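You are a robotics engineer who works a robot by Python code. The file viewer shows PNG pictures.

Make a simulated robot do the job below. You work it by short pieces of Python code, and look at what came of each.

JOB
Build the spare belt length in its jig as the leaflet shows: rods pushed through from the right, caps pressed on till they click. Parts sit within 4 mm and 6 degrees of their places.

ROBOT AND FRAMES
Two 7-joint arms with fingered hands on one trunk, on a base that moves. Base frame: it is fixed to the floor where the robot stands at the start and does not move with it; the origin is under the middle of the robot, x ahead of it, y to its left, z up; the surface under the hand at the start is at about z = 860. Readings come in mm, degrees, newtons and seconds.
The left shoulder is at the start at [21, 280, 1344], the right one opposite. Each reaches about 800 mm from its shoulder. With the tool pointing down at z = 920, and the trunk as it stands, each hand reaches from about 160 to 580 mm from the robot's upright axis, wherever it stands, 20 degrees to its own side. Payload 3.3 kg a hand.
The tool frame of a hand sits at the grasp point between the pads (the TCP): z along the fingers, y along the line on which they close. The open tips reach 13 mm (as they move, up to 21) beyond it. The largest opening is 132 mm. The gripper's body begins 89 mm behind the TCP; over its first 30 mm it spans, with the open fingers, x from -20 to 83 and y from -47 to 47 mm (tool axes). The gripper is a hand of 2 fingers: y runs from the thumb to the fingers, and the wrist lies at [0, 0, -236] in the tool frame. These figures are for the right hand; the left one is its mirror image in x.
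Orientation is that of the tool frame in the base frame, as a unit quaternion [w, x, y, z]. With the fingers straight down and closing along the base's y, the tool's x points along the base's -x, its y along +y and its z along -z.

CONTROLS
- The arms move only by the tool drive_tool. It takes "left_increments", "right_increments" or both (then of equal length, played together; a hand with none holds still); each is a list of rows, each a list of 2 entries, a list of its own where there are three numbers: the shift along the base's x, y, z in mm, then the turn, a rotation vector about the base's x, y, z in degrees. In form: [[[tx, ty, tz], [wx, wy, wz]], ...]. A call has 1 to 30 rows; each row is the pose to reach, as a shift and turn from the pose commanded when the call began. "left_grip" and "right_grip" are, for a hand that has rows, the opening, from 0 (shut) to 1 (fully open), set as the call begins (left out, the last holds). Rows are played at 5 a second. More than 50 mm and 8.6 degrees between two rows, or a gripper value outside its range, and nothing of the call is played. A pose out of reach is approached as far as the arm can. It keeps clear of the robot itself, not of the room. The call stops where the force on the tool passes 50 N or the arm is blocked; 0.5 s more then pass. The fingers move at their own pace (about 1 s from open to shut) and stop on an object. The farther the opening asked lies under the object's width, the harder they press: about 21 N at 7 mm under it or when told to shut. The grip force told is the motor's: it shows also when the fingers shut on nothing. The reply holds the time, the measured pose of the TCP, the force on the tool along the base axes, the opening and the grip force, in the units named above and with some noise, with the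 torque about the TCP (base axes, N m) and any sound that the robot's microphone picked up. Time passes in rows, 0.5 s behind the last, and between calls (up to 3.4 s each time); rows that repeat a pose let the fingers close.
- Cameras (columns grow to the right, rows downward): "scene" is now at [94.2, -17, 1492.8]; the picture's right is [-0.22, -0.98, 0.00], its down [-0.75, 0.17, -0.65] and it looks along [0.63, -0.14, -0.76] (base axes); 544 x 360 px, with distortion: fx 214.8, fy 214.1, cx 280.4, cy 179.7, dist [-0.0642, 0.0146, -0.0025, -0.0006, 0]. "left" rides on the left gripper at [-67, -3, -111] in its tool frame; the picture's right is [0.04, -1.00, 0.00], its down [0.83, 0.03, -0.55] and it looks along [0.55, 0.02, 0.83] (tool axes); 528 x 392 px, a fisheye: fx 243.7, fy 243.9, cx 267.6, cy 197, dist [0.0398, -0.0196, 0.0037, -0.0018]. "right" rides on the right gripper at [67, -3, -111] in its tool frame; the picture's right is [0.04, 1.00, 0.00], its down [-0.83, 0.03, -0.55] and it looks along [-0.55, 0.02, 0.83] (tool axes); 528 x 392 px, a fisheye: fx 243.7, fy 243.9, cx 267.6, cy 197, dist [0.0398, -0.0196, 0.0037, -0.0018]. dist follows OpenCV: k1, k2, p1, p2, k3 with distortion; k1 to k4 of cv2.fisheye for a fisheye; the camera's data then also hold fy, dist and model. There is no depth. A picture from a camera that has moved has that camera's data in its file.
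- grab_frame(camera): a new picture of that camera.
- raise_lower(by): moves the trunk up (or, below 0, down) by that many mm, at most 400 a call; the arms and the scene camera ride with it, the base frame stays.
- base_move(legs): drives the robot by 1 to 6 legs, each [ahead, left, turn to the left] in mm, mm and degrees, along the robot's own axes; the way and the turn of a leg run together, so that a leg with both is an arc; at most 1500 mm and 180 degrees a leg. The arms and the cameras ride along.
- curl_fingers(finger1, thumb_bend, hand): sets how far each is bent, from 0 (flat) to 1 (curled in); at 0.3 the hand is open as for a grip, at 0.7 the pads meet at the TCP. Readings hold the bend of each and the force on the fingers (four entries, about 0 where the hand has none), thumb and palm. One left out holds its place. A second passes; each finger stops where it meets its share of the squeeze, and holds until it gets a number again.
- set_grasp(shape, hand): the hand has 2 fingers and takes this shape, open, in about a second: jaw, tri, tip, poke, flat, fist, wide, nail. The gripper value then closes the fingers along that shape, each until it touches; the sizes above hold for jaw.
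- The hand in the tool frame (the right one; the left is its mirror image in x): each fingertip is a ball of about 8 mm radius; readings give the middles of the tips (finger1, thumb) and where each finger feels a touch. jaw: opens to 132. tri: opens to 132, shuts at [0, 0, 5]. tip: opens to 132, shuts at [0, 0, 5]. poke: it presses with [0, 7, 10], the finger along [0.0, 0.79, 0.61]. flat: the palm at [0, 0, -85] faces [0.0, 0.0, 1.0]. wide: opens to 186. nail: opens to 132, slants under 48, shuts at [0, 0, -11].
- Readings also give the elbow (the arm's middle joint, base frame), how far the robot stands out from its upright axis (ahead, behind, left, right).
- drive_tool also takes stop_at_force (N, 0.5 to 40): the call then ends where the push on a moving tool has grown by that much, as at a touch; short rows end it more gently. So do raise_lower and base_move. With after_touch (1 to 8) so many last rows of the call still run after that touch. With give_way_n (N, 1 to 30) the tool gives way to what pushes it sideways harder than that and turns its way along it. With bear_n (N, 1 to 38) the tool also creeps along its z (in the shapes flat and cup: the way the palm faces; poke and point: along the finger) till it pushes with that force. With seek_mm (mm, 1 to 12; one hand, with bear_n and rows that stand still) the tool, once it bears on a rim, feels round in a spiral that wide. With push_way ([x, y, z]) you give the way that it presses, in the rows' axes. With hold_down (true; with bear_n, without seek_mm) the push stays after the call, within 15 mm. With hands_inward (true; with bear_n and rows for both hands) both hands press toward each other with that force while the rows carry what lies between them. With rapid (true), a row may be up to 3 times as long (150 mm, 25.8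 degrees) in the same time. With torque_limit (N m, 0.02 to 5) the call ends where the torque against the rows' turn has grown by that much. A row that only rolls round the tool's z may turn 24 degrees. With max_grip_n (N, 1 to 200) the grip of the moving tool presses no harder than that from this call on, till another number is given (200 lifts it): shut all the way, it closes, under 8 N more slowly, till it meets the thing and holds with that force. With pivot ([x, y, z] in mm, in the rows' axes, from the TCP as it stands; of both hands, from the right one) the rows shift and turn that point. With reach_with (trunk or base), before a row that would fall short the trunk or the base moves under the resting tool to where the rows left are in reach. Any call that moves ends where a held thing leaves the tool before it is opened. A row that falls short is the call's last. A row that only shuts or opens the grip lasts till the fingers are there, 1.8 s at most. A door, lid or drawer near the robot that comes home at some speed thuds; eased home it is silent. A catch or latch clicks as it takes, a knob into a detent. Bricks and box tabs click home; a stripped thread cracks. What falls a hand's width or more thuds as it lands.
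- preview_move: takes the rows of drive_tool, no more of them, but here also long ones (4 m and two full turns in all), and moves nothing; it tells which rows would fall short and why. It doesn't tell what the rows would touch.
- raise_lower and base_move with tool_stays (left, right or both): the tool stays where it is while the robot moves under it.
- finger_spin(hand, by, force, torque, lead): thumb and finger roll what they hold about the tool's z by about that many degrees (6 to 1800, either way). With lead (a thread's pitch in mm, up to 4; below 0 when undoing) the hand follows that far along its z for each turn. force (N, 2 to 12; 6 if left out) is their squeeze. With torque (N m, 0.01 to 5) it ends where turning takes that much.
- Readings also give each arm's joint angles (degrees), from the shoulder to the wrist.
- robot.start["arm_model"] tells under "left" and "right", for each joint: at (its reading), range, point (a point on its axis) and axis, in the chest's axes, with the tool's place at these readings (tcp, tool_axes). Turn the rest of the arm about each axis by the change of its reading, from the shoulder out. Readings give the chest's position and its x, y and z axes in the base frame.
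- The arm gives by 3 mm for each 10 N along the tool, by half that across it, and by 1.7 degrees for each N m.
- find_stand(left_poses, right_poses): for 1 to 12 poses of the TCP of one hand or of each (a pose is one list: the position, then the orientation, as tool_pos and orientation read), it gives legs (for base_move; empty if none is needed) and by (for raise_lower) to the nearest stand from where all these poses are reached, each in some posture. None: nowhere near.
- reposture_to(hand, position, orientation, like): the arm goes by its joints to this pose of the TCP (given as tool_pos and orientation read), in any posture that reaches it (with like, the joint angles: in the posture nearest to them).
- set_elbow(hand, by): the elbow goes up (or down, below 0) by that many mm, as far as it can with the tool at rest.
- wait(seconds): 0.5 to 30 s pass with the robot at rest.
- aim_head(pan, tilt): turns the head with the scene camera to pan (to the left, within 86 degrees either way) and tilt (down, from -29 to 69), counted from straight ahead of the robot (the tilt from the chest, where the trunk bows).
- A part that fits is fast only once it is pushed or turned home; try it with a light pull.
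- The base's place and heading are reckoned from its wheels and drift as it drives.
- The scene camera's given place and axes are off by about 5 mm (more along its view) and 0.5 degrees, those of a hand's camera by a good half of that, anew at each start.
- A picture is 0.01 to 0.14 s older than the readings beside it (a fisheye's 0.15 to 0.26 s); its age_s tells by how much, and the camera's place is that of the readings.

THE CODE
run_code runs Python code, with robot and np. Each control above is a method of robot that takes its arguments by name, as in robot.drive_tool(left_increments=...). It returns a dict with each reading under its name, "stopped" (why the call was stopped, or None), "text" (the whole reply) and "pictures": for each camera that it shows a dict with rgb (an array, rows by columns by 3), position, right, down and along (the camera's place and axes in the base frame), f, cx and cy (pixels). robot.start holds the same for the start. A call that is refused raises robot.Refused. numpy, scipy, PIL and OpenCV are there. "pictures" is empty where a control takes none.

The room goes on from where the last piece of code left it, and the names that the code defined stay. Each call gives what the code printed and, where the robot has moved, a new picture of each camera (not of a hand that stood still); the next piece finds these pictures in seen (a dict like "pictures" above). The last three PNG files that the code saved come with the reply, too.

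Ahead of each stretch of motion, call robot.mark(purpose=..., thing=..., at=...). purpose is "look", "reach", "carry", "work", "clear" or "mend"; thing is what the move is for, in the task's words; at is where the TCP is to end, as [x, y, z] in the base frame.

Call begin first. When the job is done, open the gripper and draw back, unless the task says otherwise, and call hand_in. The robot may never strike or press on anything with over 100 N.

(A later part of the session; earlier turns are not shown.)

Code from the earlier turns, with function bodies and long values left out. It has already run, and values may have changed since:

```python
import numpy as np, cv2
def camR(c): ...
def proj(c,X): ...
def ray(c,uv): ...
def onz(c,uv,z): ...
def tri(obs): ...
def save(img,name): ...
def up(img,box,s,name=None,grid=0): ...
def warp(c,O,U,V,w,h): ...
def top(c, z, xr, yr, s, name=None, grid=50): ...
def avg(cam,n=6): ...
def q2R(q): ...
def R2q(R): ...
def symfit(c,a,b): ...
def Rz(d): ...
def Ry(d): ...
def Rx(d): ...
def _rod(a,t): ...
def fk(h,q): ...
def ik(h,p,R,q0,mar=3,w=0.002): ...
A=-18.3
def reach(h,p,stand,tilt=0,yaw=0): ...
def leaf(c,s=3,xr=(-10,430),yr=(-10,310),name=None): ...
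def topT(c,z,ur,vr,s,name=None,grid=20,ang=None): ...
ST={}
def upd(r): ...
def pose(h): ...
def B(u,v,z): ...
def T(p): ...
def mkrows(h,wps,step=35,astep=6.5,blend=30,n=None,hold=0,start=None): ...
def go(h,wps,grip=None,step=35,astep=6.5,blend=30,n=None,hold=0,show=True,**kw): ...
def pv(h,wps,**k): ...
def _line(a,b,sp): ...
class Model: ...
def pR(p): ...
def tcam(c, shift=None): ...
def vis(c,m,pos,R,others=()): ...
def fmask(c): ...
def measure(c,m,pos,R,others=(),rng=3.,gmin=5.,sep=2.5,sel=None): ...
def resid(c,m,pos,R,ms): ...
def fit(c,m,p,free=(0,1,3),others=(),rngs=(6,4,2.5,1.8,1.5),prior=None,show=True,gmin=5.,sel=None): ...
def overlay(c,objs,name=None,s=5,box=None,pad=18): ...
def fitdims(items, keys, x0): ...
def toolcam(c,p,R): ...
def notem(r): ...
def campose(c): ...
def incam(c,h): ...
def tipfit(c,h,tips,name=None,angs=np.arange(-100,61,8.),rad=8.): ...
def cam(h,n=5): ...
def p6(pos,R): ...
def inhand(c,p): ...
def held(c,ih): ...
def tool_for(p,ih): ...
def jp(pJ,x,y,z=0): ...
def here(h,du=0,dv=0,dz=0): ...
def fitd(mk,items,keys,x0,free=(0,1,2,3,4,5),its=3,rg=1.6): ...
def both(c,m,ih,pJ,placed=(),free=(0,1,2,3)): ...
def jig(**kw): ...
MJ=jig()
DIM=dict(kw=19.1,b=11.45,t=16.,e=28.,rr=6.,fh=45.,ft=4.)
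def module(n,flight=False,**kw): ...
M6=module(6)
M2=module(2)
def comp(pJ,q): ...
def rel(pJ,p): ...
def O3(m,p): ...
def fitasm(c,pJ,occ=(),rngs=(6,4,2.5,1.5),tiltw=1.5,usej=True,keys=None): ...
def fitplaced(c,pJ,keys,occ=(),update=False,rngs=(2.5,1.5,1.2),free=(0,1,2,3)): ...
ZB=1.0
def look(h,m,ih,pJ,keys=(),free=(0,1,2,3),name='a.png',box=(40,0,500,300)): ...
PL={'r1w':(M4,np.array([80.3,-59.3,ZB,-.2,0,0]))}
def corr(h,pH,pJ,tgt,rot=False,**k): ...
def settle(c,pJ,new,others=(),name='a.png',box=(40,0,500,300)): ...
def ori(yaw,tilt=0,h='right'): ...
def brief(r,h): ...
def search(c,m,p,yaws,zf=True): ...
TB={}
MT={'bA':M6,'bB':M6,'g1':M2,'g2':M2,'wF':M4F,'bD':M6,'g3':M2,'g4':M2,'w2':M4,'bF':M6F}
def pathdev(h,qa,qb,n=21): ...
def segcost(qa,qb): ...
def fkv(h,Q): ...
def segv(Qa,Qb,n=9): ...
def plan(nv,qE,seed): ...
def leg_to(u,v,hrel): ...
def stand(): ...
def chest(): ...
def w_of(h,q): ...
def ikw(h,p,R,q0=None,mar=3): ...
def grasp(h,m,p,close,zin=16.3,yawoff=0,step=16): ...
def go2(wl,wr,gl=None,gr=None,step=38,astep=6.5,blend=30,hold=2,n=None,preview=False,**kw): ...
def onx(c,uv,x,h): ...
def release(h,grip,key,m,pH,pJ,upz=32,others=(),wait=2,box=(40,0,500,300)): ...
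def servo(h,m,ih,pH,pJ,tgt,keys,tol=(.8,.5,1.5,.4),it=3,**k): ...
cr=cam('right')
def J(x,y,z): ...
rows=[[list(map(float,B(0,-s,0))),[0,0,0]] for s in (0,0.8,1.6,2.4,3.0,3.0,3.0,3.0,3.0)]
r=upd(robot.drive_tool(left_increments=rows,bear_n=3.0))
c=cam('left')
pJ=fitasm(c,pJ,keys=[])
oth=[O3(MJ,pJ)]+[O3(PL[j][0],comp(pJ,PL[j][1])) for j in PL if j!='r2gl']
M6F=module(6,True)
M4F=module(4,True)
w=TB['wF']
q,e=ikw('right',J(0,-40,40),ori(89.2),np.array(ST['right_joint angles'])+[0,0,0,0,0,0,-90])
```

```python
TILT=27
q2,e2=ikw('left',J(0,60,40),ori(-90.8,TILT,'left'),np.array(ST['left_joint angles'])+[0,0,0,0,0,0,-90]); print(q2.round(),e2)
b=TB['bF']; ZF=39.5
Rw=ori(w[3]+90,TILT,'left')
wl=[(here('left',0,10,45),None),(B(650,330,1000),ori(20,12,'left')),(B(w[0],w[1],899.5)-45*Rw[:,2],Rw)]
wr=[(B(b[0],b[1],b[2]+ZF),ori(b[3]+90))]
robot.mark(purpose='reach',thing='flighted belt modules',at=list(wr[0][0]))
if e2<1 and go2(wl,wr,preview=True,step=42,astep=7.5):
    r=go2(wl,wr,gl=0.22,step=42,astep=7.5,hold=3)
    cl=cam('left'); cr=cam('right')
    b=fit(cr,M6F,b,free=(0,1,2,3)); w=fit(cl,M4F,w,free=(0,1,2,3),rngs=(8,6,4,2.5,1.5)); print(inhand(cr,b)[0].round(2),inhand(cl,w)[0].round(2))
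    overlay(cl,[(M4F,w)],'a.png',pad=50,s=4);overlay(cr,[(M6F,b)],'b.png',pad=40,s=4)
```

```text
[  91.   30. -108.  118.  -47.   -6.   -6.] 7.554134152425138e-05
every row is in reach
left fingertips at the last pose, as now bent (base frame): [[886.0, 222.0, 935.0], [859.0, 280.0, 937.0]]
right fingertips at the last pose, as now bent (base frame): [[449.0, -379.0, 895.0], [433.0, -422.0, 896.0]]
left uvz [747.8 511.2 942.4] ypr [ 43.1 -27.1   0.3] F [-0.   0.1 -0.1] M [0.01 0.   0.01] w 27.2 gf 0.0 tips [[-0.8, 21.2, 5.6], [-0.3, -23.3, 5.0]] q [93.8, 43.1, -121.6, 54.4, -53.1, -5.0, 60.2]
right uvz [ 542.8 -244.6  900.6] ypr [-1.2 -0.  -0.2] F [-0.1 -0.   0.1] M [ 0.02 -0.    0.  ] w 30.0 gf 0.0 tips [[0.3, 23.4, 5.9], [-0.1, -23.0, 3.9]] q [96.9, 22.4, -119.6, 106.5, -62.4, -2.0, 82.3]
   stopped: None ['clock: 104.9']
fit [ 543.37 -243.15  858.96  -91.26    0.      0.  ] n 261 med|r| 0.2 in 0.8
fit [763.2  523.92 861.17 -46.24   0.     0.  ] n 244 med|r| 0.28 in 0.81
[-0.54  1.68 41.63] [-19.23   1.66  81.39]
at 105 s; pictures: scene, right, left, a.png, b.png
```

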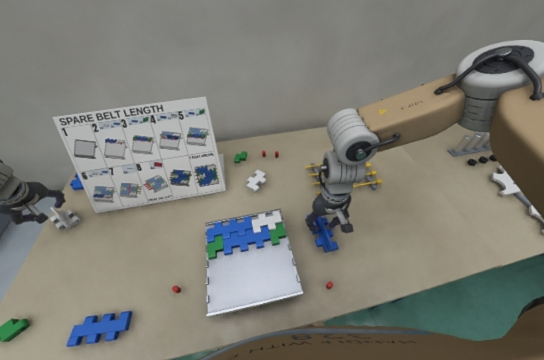

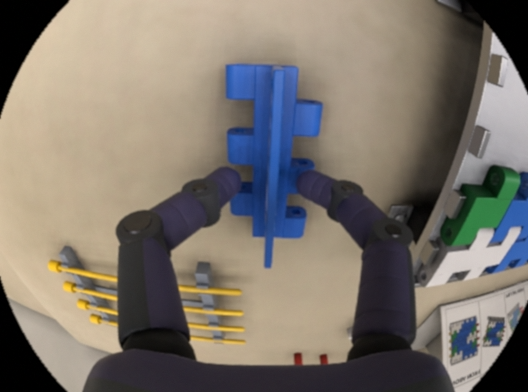

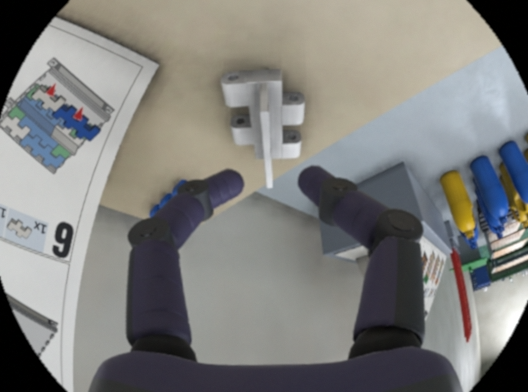

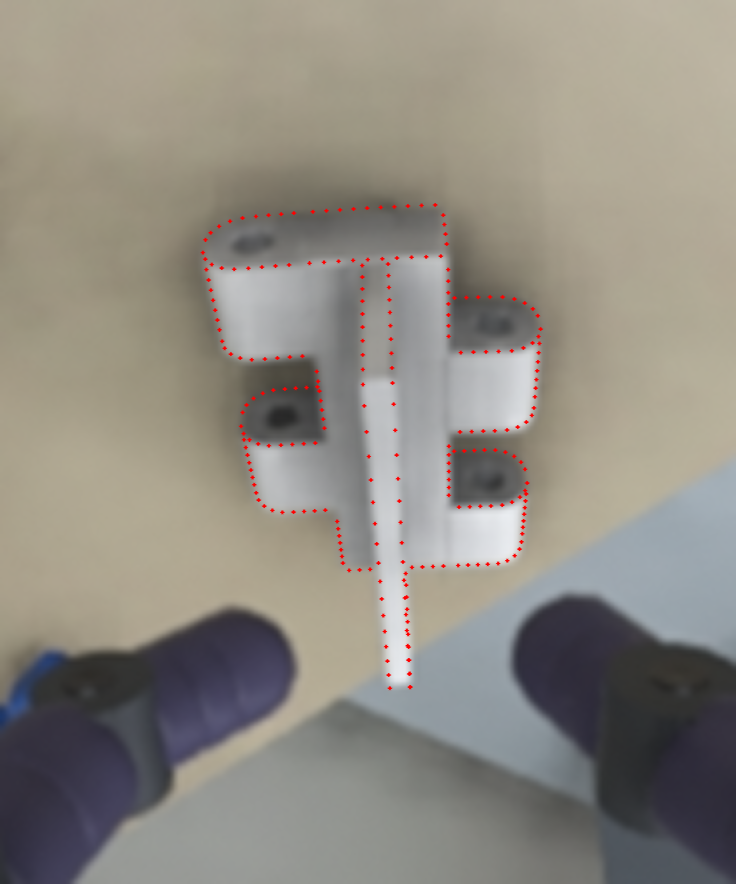

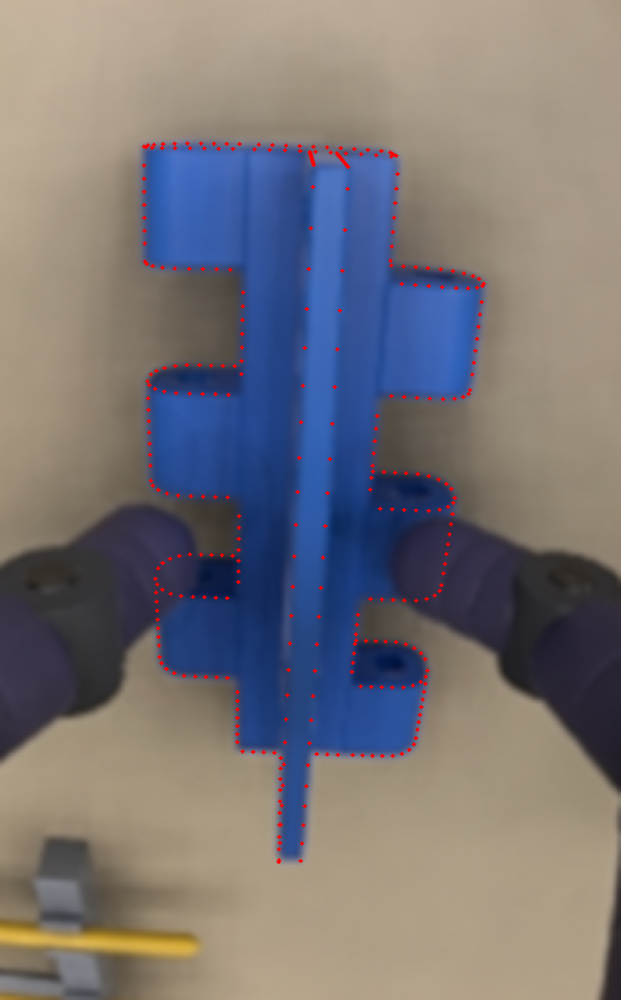

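```python
Rw=ori(w[3]+90,TILT,'left')
tl=B(w[0],w[1],w[2]+35.5)-3.3*Rw[:,2]
r=go2([(tl,Rw)],[(B(b[0],b[1],b[2]+ZF),None)],step=18,hold=2)
cl=cam('left'); cr=cam('right'); b=fit(cr,M6F,b,free=(0,1,2,3)); w=fit(cl,M4F,w,free=(0,1,2,3))
da=T(B(w[0],w[1],w[2]+35.5)-3.3*Rw[:,2])-cl['tp']; db=b[:3]+[0,0,ZF]-cr['tp']; print(da.round(2),db.round(2))
assert max(np.abs(da).max(),np.abs(db).max())<5
r=go2([(here('left',*da),None)],[(here('right',*db),None)],gl=0,gr=0,n=1,hold=4)
cl=cam('left'); cr=cam('right'); b=fit(cr,M6F,b,free=(0,1,2,3,4,5)); w=fit(cl,M4F,w,free=(0,1,2,3,4,5))
ihl=inhand(cl,w); ihr=inhand(cr,b); print(ihl[0].round(2),ihr[0].round(2))
overlay(cl,[(M4F,w)],'a.png',pad=40,s=4);overlay(cr,[(M6F,b)],'b.png',pad=40,s=4);
```

```text
left uvz [760.4 522.2 898. ] ypr [ 43.7 -27.   -0.1] F [-0.1  0.1 -0.1] M [0.01 0.   0.01] w 27.2 gf 0.0 tips [[-0.8, 21.2, 5.6], [-0.3, -23.3, 5.0]] q [84.0, 35.7, -122.1, 35.9, -46.2, 2.6, 56.5]
right uvz [ 544.7 -241.8  899.2] ypr [-1.2 -0.  -0.2] F [0.1 0.1 0. ] M [0.03 0.01 0.01] w 30.0 gf 0.0 tips [[0.3, 23.4, 5.9], [-0.1, -23.0, 3.9]] q [96.4, 22.0, -119.7, 106.0, -62.2, -2.2, 82.2]
   stopped: None ['clock: 107.0']
fit [ 545.06 -241.51  860.41  -91.25    0.      0.  ] n 263 med|r| 0.22 in 0.81
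fit [760.34 524.16 861.77 -46.2    0.     0.  ] n 173 med|r| 0.33 in 0.64
[-1.14  0.95  2.21] [0.39 0.3  0.71]
left uvz [760.  524.6 898.9] ypr [ 43.6 -27.   -0.1] F [-0.2  0.   0.1] M [ 0.01 -0.03  0.04] w 0.5 gf 20.8 tips [[-0.2, 9.2, 5.3], [-0.4, -6.1, 3.9]] q [84.3, 36.2, -122.0, 36.5, -46.4, 2.4, 56.4]
right uvz [ 545.4 -240.6  901. ] ypr [-1.2 -0.  -0.2] F [0.1 0.1 0.2] M [-0.02 -0.02  0.01] w 0.3 gf 15.5 tips [[-0.4, 9.6, 6.3], [-0.2, -10.0, 4.9]] q [96.4, 21.8, -119.6, 105.6, -62.3, -2.0, 82.1]
   stopped: None ['clock: 108.5']
fit [ 544.55 -241.5   862.45  -91.29   -0.07   -0.28] n 233 med|r| 0.19 in 0.83
fit [763.1  525.48 860.86 -46.43  -0.82   1.77] n 121 med|r| 0.41 in 0.57
[-14.73   1.38  35.19] [ 0.89 -0.76 38.55]
at 108 s; pictures: scene, right, left, a.png, b.png
```

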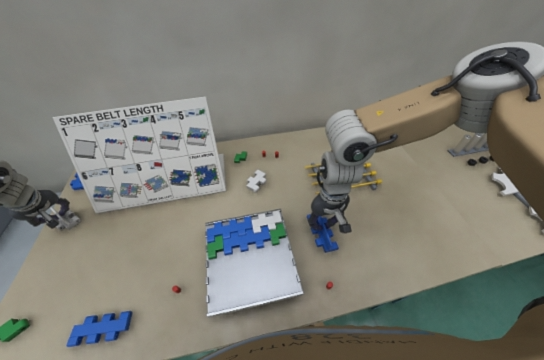

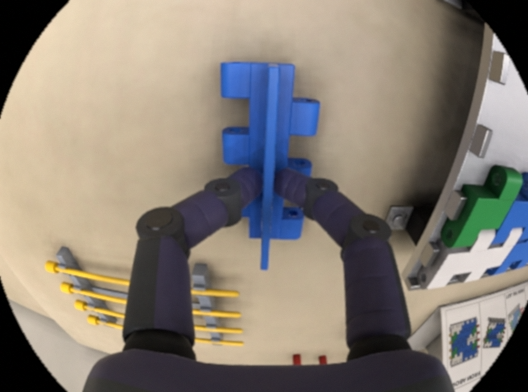

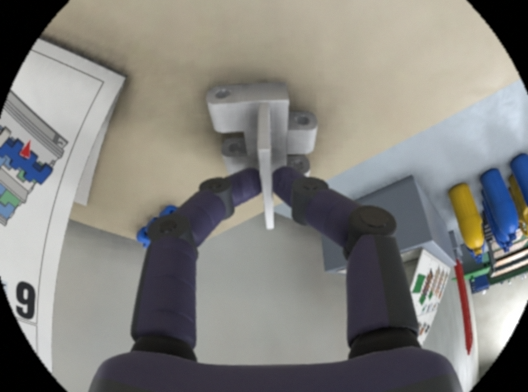

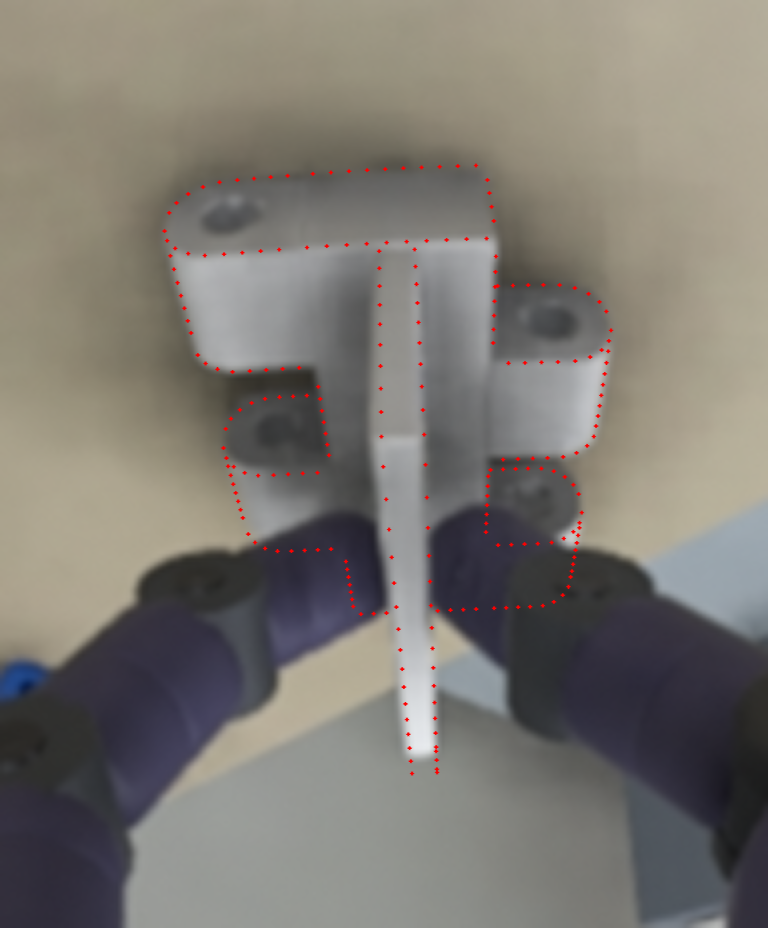

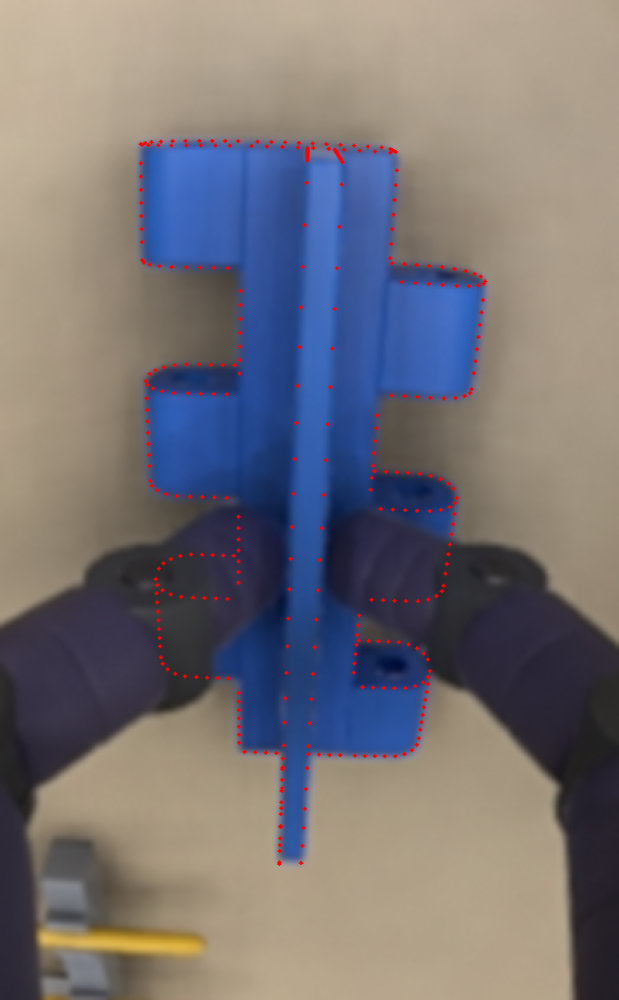

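```python
w2_=w.copy(); w2_[4:]=0; w2_[3]+=180; ihl=inhand(cl,w2_)
b2_=b.copy(); b2_[4:]=0; ihr=inhand(cr,b2_)
pJ=np.array([506,-30,909.5,-.88,0,0.])
tpr,tRr=tool_for(jp(pJ,-2.5,-40.2,23),ihr); tpl,tRl=tool_for(jp(pJ,-2.5,235,32),ihl)
pl,Rl=pose('left'); pr,Rr=pose('right')
wr=[(here('right',0,0,50),None),(B(530,-205,980),Rz(25)@Rr),(tpr+B(0,-30,6),Rz(85)@Rr),(tpr,tRr)]
wl=[(here('left',-10,-6,45),None),(B(640,420,985),Rz(-60)@Rl),(tpl,tRl)]
robot.mark(purpose='carry',thing='blue flighted belt module',at=list(tpr-[0,0,22]))
print(len(mkrows('left',wl,42,7.5)),len(mkrows('right',wr,42,7.5)))
if go2(wl,wr,preview=True,step=42,astep=7.5):
    r=go2(wl,wr,hold=3,step=42,astep=7.5)
    c,pH,pJ,o=look('right',M6F,ihr,pJ,['r2b','r2gr'],free=(0,1,2,3,4,5))
```

```text
21 15
every row is in reach
left fingertips at the last pose, as now bent (base frame): [[540.0, 37.0, 976.0], [554.0, 33.0, 977.0]]
right fingertips at the last pose, as now bent (base frame): [[447.0, -220.0, 963.0], [464.0, -226.0, 964.0]]
left uvz [509.9 206.1 979.7] ypr [-90.5 -27.2   0. ] F [-0.2 -0.2 -0.6] M [0.   0.02 0.  ] w 1.0 gf 21.2 tips [[-0.2, 9.2, 5.3], [-0.4, -6.1, 3.9]] q [109.6, 63.0, -123.0, 124.4, -48.6, 11.7, -28.9]
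right uvz [501.5 -68.4 967.5] ypr [89.3 -0.1 -0.2] F [-0.2 -0.  -1. ] M [0.01 0.   0.04] w 3.1 gf 20.8 tips [[-1.1, 7.1, 4.2], [0.2, -7.9, 3.2]] q [108.9, -8.7, -113.8, 100.2, -60.7, 13.0, 18.3]
   stopped: None ['clock: 114.1']
fit [504.12 -68.91 930.41  -0.66  -3.22   0.33] n 218 med|r| 0.24 in 0.78
asm [505.95 -29.33 909.63  -0.95  -0.14   0.01] n 556 med 0.22
held [ -1.12 -39.6   20.79   0.29  -3.08   0.32] inhand [ 0.57 -2.44 37.1 ]
   r2b [39.67 -0.76  1.41  0.07 -0.   -0.  ] n 80
   r2gr [ 39.49 -80.8    0.83   0.2   -0.    -0.  ] n 36
at 114 s; pictures: scene, right, left, a.png
```

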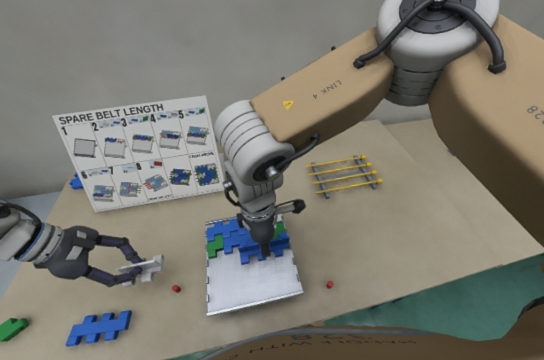

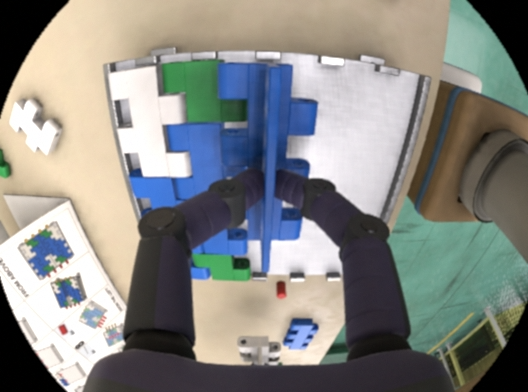

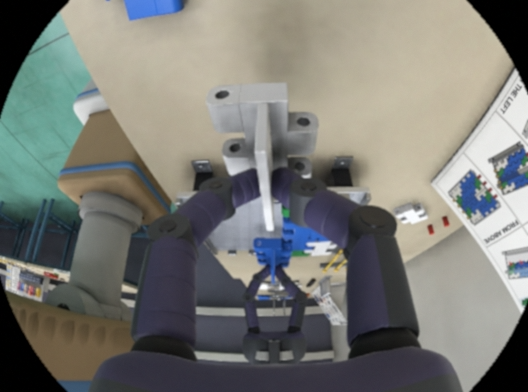

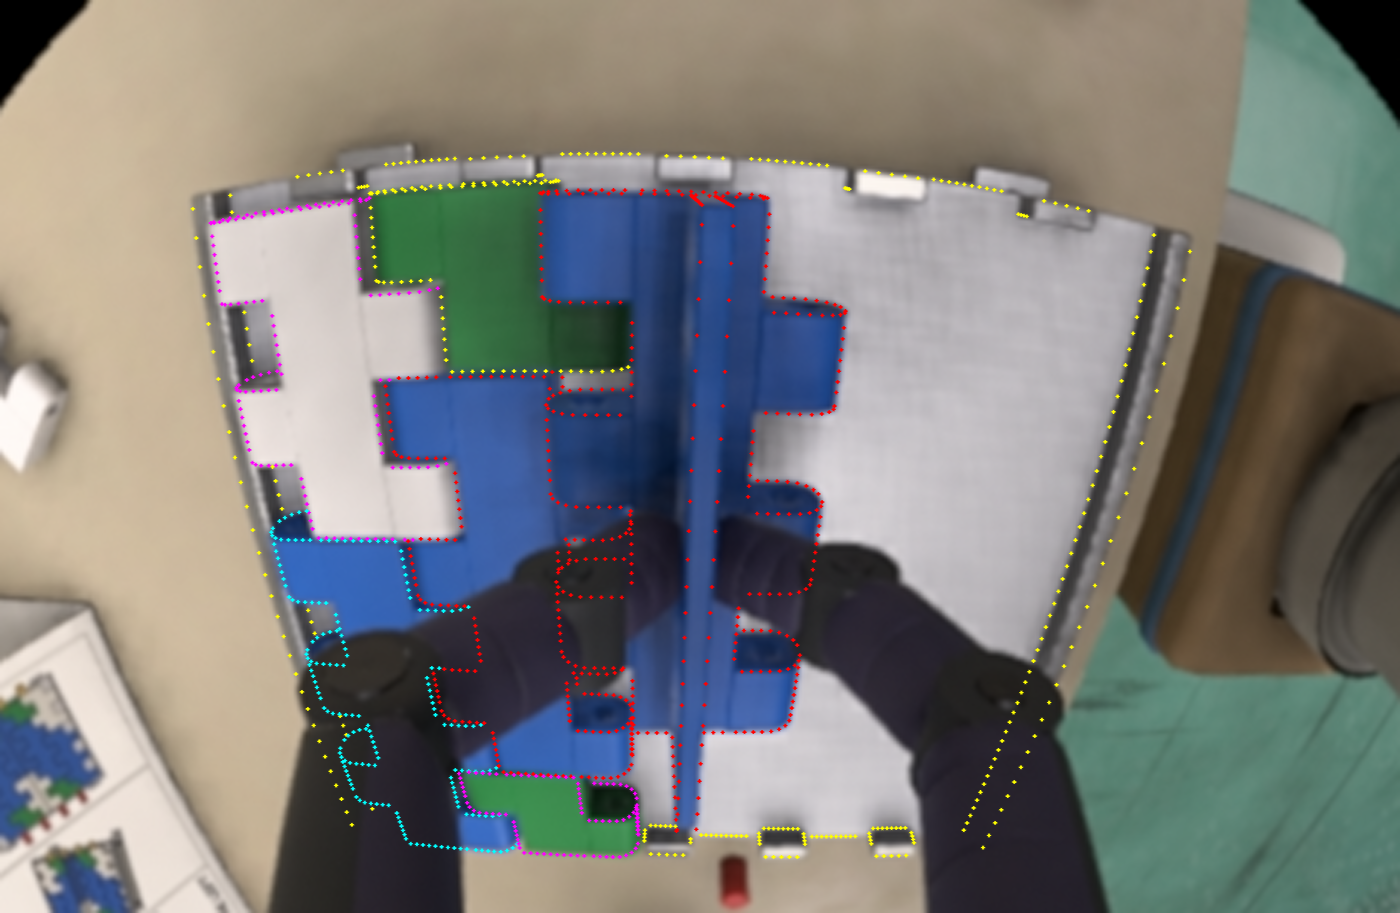

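```python
ihr=inhand(c,pH)
tp,tR=tool_for(jp(pJ,-2,-40.3,19),ihr)
r=go('right',[(tp,tR)],n=2,hold=3)
c,pH,pJ,o=look('right',M6F,ihr,pJ,['r2b','r2gr'],free=(0,1,2,3,4,5),name=None)
```

```text
right uvz [503.  -68.2 966.8] ypr [88.8  0.4  2.8] F [ 0.1 -0.  -0.8] M [-0.01  0.01  0.  ] w 3.1 gf 21.5 tips [[-1.1, 7.1, 4.2], [0.2, -7.9, 3.2]] q [108.1, -8.8, -114.4, 96.5, -60.8, 17.1, 15.5]
   stopped: None ['clock: 115.2']
fit [503.54 -68.97 929.43  -1.16  -0.26  -0.1 ] n 221 med|r| 0.25 in 0.75
asm [506.66 -28.54 909.99  -0.93  -0.07   0.01] n 554 med 0.23
held [ -2.44 -40.47  19.46  -0.23  -0.19  -0.11] inhand [ 0.47 -2.42 37.3 ]
   r2b [39.76 -0.69  1.16  0.05 -0.   -0.  ] n 78
   r2gr [ 39.54 -80.78   0.45  -0.07  -0.    -0.  ] n 44
at 115 s; pictures: scene, right
```

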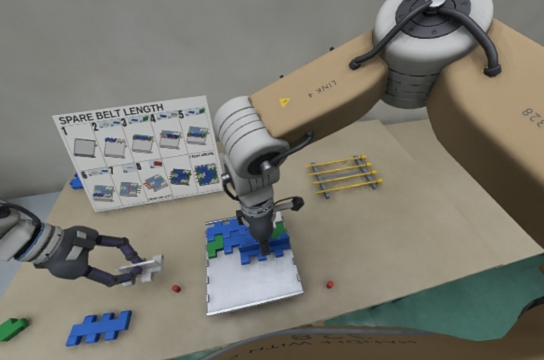

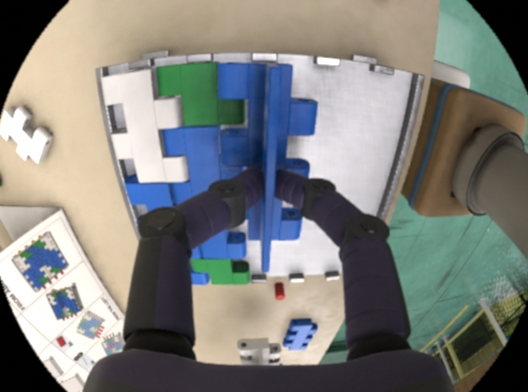

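```python
ihr=inhand(c,pH)
r=corr('right',pH,pJ,[-2,-40.3,11.5,0],n=2,stop_at_force=1.8)
if r['stopped']: r=upd(robot.wait(seconds=0.5))
c,pH,pJ,o=look('right',M6F,ihr,pJ,['r2b','r2gr'],free=(0,1,2,3,4,5),name=None)
q=rel(pJ,pH)
if q[2]<13.5 and abs(q[5])<1 and abs(q[1]+40.2)<1.0:
    r=corr('right',pH,pJ,[-1.0,-40.1,3,0],n=2,stop_at_force=1.8)
    if r['stopped']: r=upd(robot.wait(seconds=0.5))
    c,pH,pJ,o=look('right',M6F,ihr,pJ,['r2b','r2gr'],free=(0,1,2,3,4,5))
```

```text
cmd [ 0.45  0.16 -7.96] dyaw 0
right uvz [502.8 -68.1 959.2] ypr [88.9  0.4  2.8] F [-0.1 -0.  -0.6] M [-0.01 -0.01  0.  ] w 3.1 gf 20.5 tips [[-1.1, 7.1, 4.2], [0.2, -7.9, 3.2]] q [107.0, -9.1, -115.1, 96.1, -60.4, 16.1, 15.3]
   stopped: None ['clock: 116.4']
fit [503.37 -68.84 921.88  -1.11  -0.04  -0.16] n 214 med|r| 0.22 in 0.77
asm [506.45 -28.1  910.47  -0.81  -0.06  -0.01] n 600 med 0.23
held [ -2.49 -40.78  11.41  -0.3    0.02  -0.15] inhand [ 0.51 -2.41 37.25]
   r2b [39.64 -0.95  1.4  -0.    0.   -0.  ] n 103
   r2gr [ 39.52 -80.78   0.64  -0.53   0.    -0.  ] n 55
cmd [ 1.51  0.66 -8.41] dyaw 0
right uvz [504.9 -67.3 951.3] ypr [88.8  0.4  2.8] F [-0.5  0.1 -0.7] M [-0.03 -0.02  0.01] w 3.1 gf 21.0 tips [[-1.1, 7.1, 4.2], [0.2, -7.9, 3.2]] q [105.9, -9.6, -115.9, 94.9, -60.0, 15.4, 14.7]
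   stopped: None ['clock: 117.6']
fit [505.47 -68.12 914.1   -1.21  -0.36  -0.17] n 208 med|r| 0.23 in 0.76
asm [507.08 -28.58 910.81  -0.97  -0.23   0.09] n 594 med 0.25
held [ -0.93 -39.55   3.36  -0.24  -0.13  -0.26] inhand [ 0.57 -2.45 37.13]
   r2b [39.79 -0.68  1.2   0.07 -0.   -0.  ] n 110
   r2gr [ 39.82 -80.49   0.42  -0.54  -0.    -0.  ] n 42
at 118 s; pictures: scene, right, a.png
```

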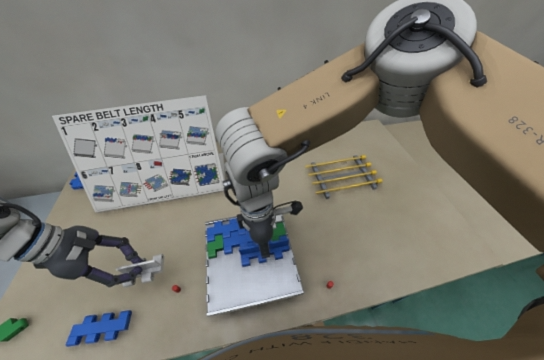

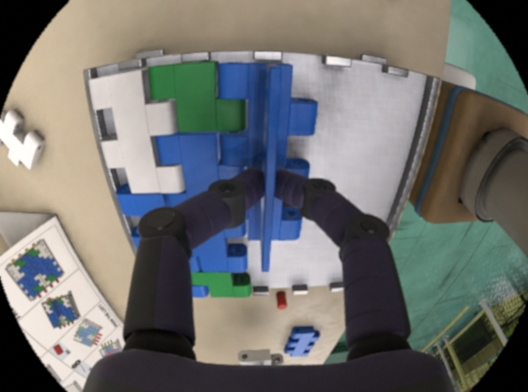

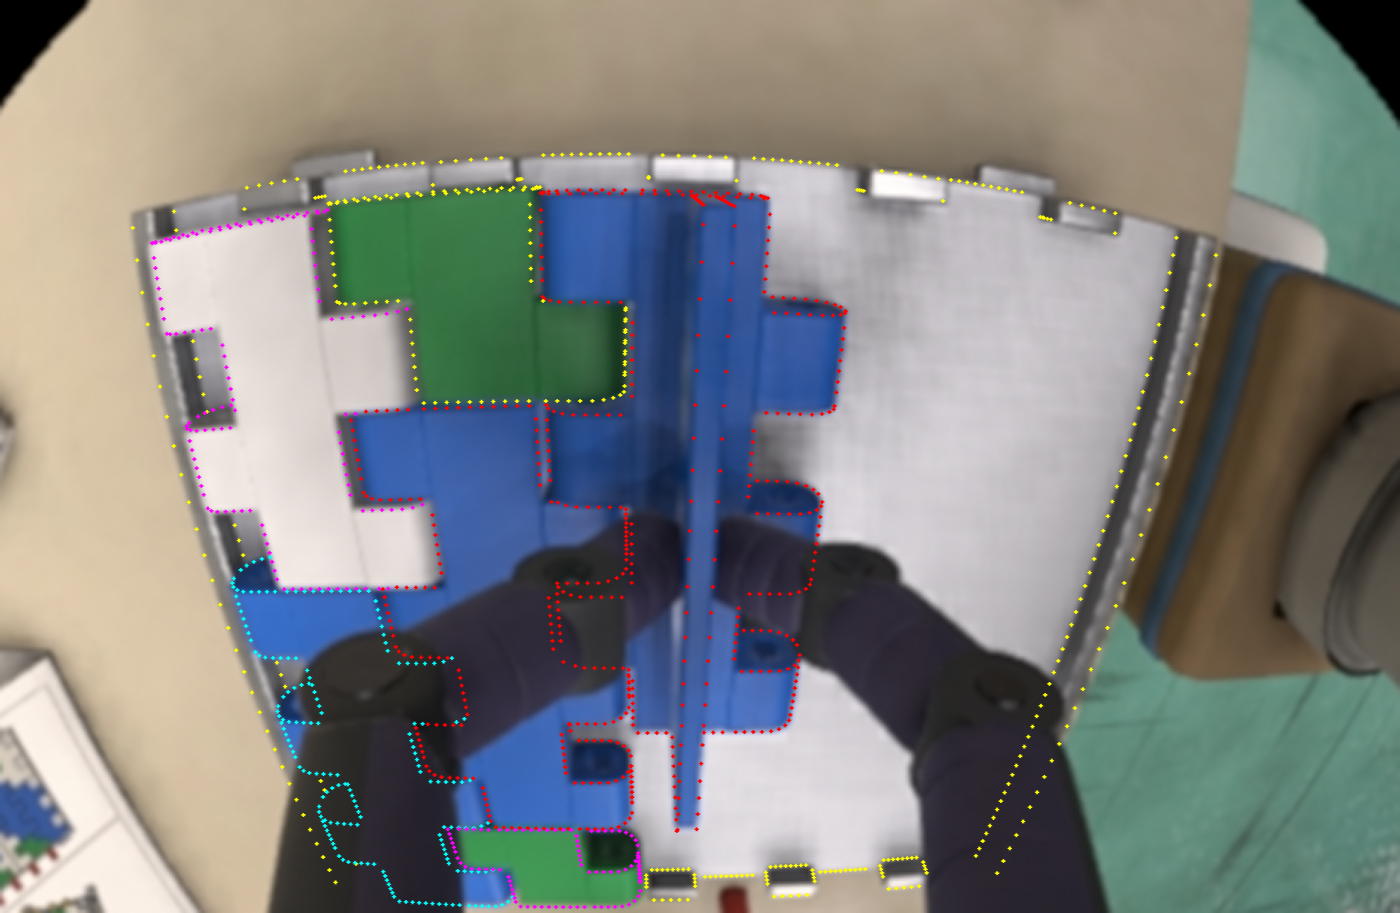

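```python
r=corr('right',pH,pJ,[0.1,-40.3,1.6,0],n=1)
c,pH,pJ,o=look('right',M6F,ihr,pJ,['r2b','r2gr'],free=(0,1,2,3,4,5),name=None)
q=rel(pJ,pH)
if abs(q[0])<1.0 and abs(q[1]+40.3)<0.9:
    c,pJ=release('right',0.2,'r3b',M6F,pH,pJ,upz=38,others=['r2b','r2gr','r2gl','r1w'])
```

```text
cmd [ 1.03 -0.76 -1.76] dyaw 0
right uvz [505.6 -69.1 948.8] ypr [88.8  0.4  2.8] F [-0.1  0.2 -0.6] M [-0.02  0.03  0.01] w 3.1 gf 20.7 tips [[-1.1, 7.1, 4.2], [0.2, -7.9, 3.2]] q [105.6, -9.5, -116.3, 94.8, -59.8, 15.2, 14.4]
   stopped: None ['clock: 118.5']
fit [506.11 -69.99 911.67  -0.9   -0.11  -0.09] n 194 med|r| 0.28 in 0.68
asm [506.84 -28.99 910.49  -0.92  -0.11  -0.02] n 583 med 0.23
held [ -0.07 -41.     1.17   0.02   0.    -0.07] inhand [ 0.57 -2.37 37.06]
   r2b [39.81 -0.76  1.14  0.1  -0.    0.  ] n 113
   r2gr [ 39.84 -80.96   1.07  -0.29   0.    -0.  ] n 60
right uvz [505.8 -69.4 986.2] ypr [88.8  0.4  2.8] F [-0.2 -0.5 -0.2] M [-0.05  0.   -0.02] w 27.2 gf 0.1 tips [[0.3, 21.1, 5.0], [-0.2, -22.4, 4.9]] q [111.2, -8.3, -113.4, 96.8, -61.0, 20.0, 15.6]
   stopped: None ['clock: 120.9']
asm [506.11 -29.66 909.2   -0.85   0.06  -0.01] n 676 med 0.23
   r3b [  0.17 -40.55   0.42   0.15  -0.    -0.  ] n 212
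   r2b [39.86 -0.6   1.2   0.12 -0.   -0.  ] n 129
   r2gr [ 39.92 -81.25   1.28   1.88  -0.    -0.  ] n 51
   r2gl [37.56 79.24  0.87  1.41  0.    0.  ] n 78
   r1w [ 79.89 -59.44   1.39   0.47  -0.    -0.  ] n 133
at 121 s; pictures: scene, right, a.png
```

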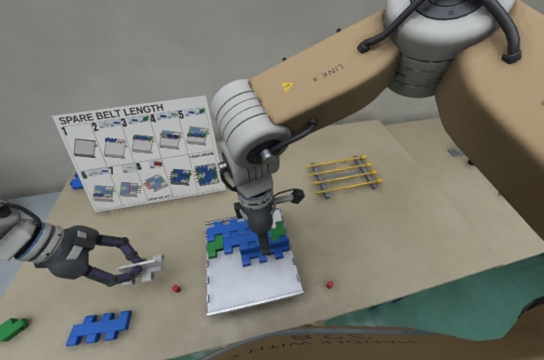

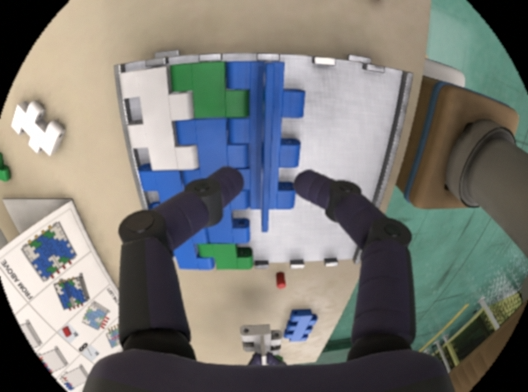

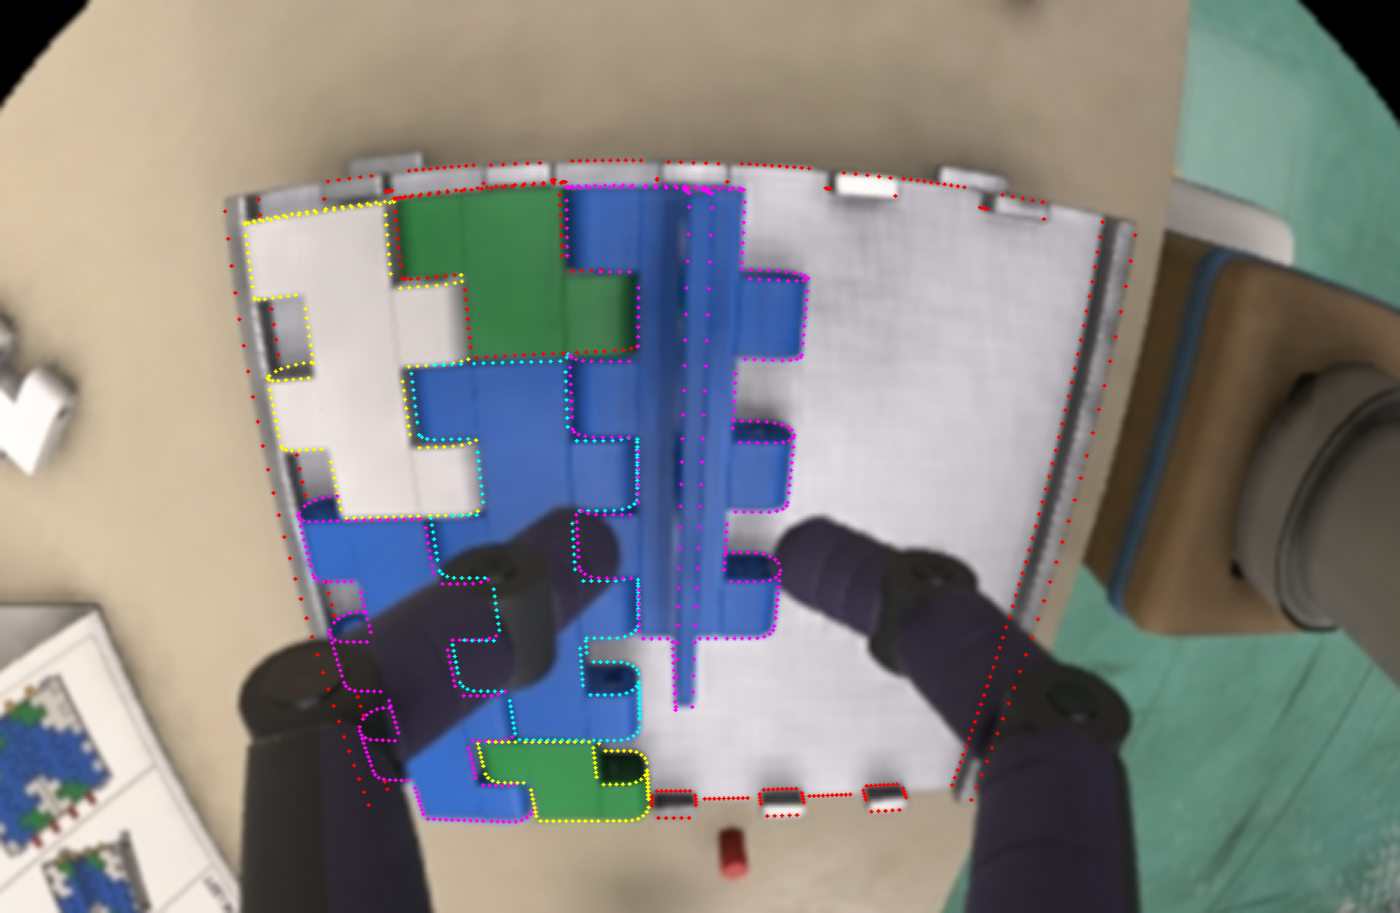

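```python
cRobs=c; pJr=pJ.copy()
PL['r2gr']=(M2,np.array([39.7,-80.9,ZB,.6,0,0])); PL['r2gl']=(M2,np.array([38.0,79.3,ZB,1.5,0,0])); PL['r2b']=(M6,np.array([39.95,-.5,ZB,.1,0,0]))
cl=cam('left'); pH=fit(cl,M4F,held(cl,ihl),free=(0,1,2,3,4,5),rngs=(6,4,2.5,1.5)); ihl=inhand(cl,pH); print(ihl[0].round(2))
overlay(cl,[(M4F,pH)],'b.png',pad=30,s=4)
pJ=np.array([506.7,-29.3,908.8,-.88,0,0.])
tpl,tRl=tool_for(jp(pJ,-4,61,23),ihl)
robot.mark(purpose='carry',thing='white flighted belt module',at=list(tpl-[0,0,22]))
rr=pv('left',[(tpl,tRl),(tpl-[0,0,23],None)])
if 'every row' in rr['text']:
    r=go('left',[(tpl,tRl)],hold=3,step=30)
    c,pH,pJ,o=look('left',M4F,ihl,pJ,['r2b','r2gl','r3b'],free=(0,1,2,3,4,5))
```

```text
fit [509.29 203.55 941.22   0.63  -2.01  -0.02] n 152 med|r| 0.36 in 0.64
[-15.12   0.38  34.93]
every row is in reach
left fingertips at the last pose, as now bent (base frame): [[482.0, -124.0, 943.0], [496.0, -129.0, 944.0]]
left uvz [505.9  35.2 971. ] ypr [-91.2 -27.   -2.1] F [ 0.2 -0.1 -0.6] M [-0.03 -0.01  0.01] w 0.9 gf 21.0 tips [[-0.2, 9.2, 5.3], [-0.4, -6.1, 3.9]] q [99.7, 29.8, -113.8, 120.5, -42.5, 0.4, -2.8]
   stopped: None ['clock: 123.0']
fit [504.54  33.55 933.59  -0.93  -0.5    0.45] n 133 med|r| 0.27 in 0.7
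asm [507.32 -29.36 909.59  -0.78  -0.39   0.2 ] n 484 med 0.23
held [-3.49 62.95 23.79 -0.15 -0.11  0.25] inhand [-15.45   0.09  34.14]
   r2b [39.04  0.25  0.94 -0.24 -0.   -0.  ] n 38
   r2gl [37.7  79.14  0.6   1.45 -0.   -0.  ] n 68
   r3b [  0.2  -41.23   0.64  -0.03  -0.    -0.  ] n 65
at 123 s; pictures: scene, left, b.png, a.png
```

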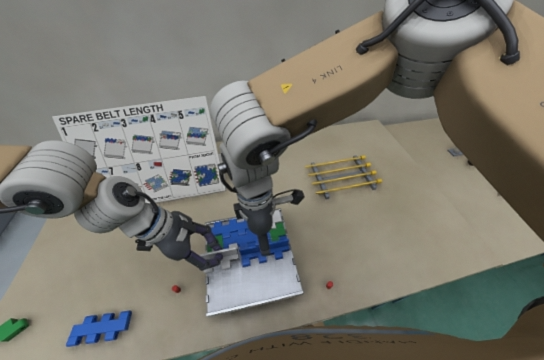

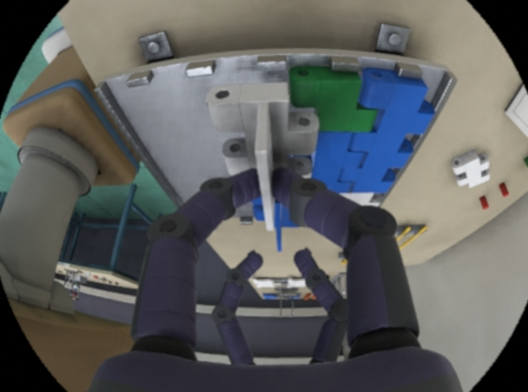

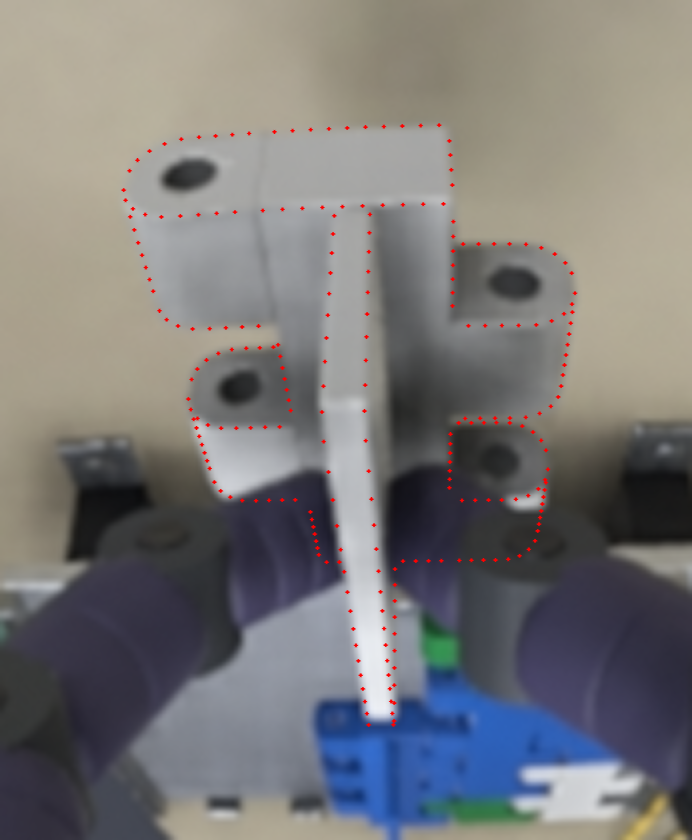

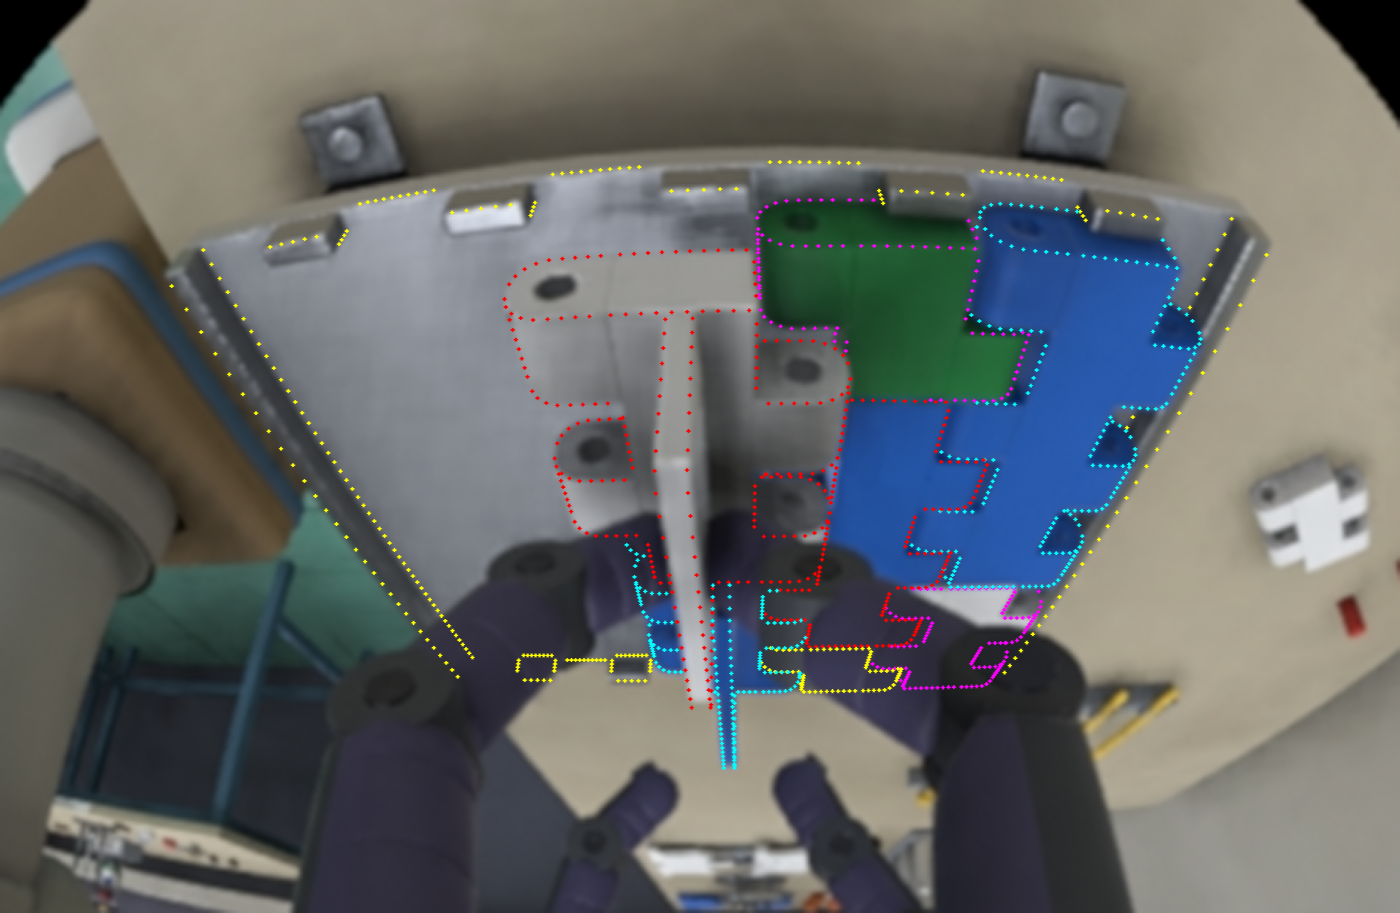

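```python
def tojig(c,pJ):
    d=dict(c); R=pR(pJ); d['position']=(np.array(c['position'])-pJ[:3])@R
    for k in ('right','down','along'): d[k]=np.array(c[k])@R
    return d
def look2(h,m,ih,pJ,pJo,name=None):
    ho='right' if h=='left' else 'left'
    c,pH,pJ,o=look(h,m,ih,pJ,[],free=(0,1,2,3,4,5),name=None)
    q=rel(pJ,pH); co=cam(ho); pJo=fitasm(co,pJo,[O3(m,comp(pJo,q))],rngs=(3,2,1.5))
    a,b=tojig(c,pJ),tojig(co,pJo); oth=[O3(MJ,np.zeros(6))]+[O3(*PL[k]) for k in PL]
    qo=fit(b,m,q,free=(0,1,2),others=oth,rngs=(3,2,1.5))
    q2=fit([a,b],m,q,free=(0,1,2,3,4,5),others=oth,rngs=(3,2,1.5),prior=[0,0,0,0,.3,.3])
    if name: overlay(b,[(m,q2)]+[PL[k] for k in PL if k[:2] in('r2','r3','r4')],name,box=(200,170,330,300),s=7)
    return c,comp(pJ,q2),pJ,pJo
c,pH,pJ,pJr=look2('left',M4F,ihl,pJ,pJr,'a.png')
ihl=inhand(c,pH)
```

```text
fit [504.55  33.54 933.58  -0.91  -0.52   0.45] n 133 med|r| 0.25 in 0.71
asm [507.32 -29.35 909.61  -0.8   -0.37   0.21] n 489 med 0.23
held [-3.49 62.93 23.77 -0.12 -0.15  0.23] inhand [-15.44   0.07  34.15]
asm [506.15 -29.73 909.37  -0.79  -0.06  -0.04] n 819 med 0.21
fit [-4.13 62.5  22.78 -0.12 -0.15  0.23] n 112 med|r| 0.28 in 0.79
fit [-3.88 62.22 23.05 -0.32  0.08  0.14] n 230 med|r| 0.29 in 0.69
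at 123 s; pictures: a.png
```

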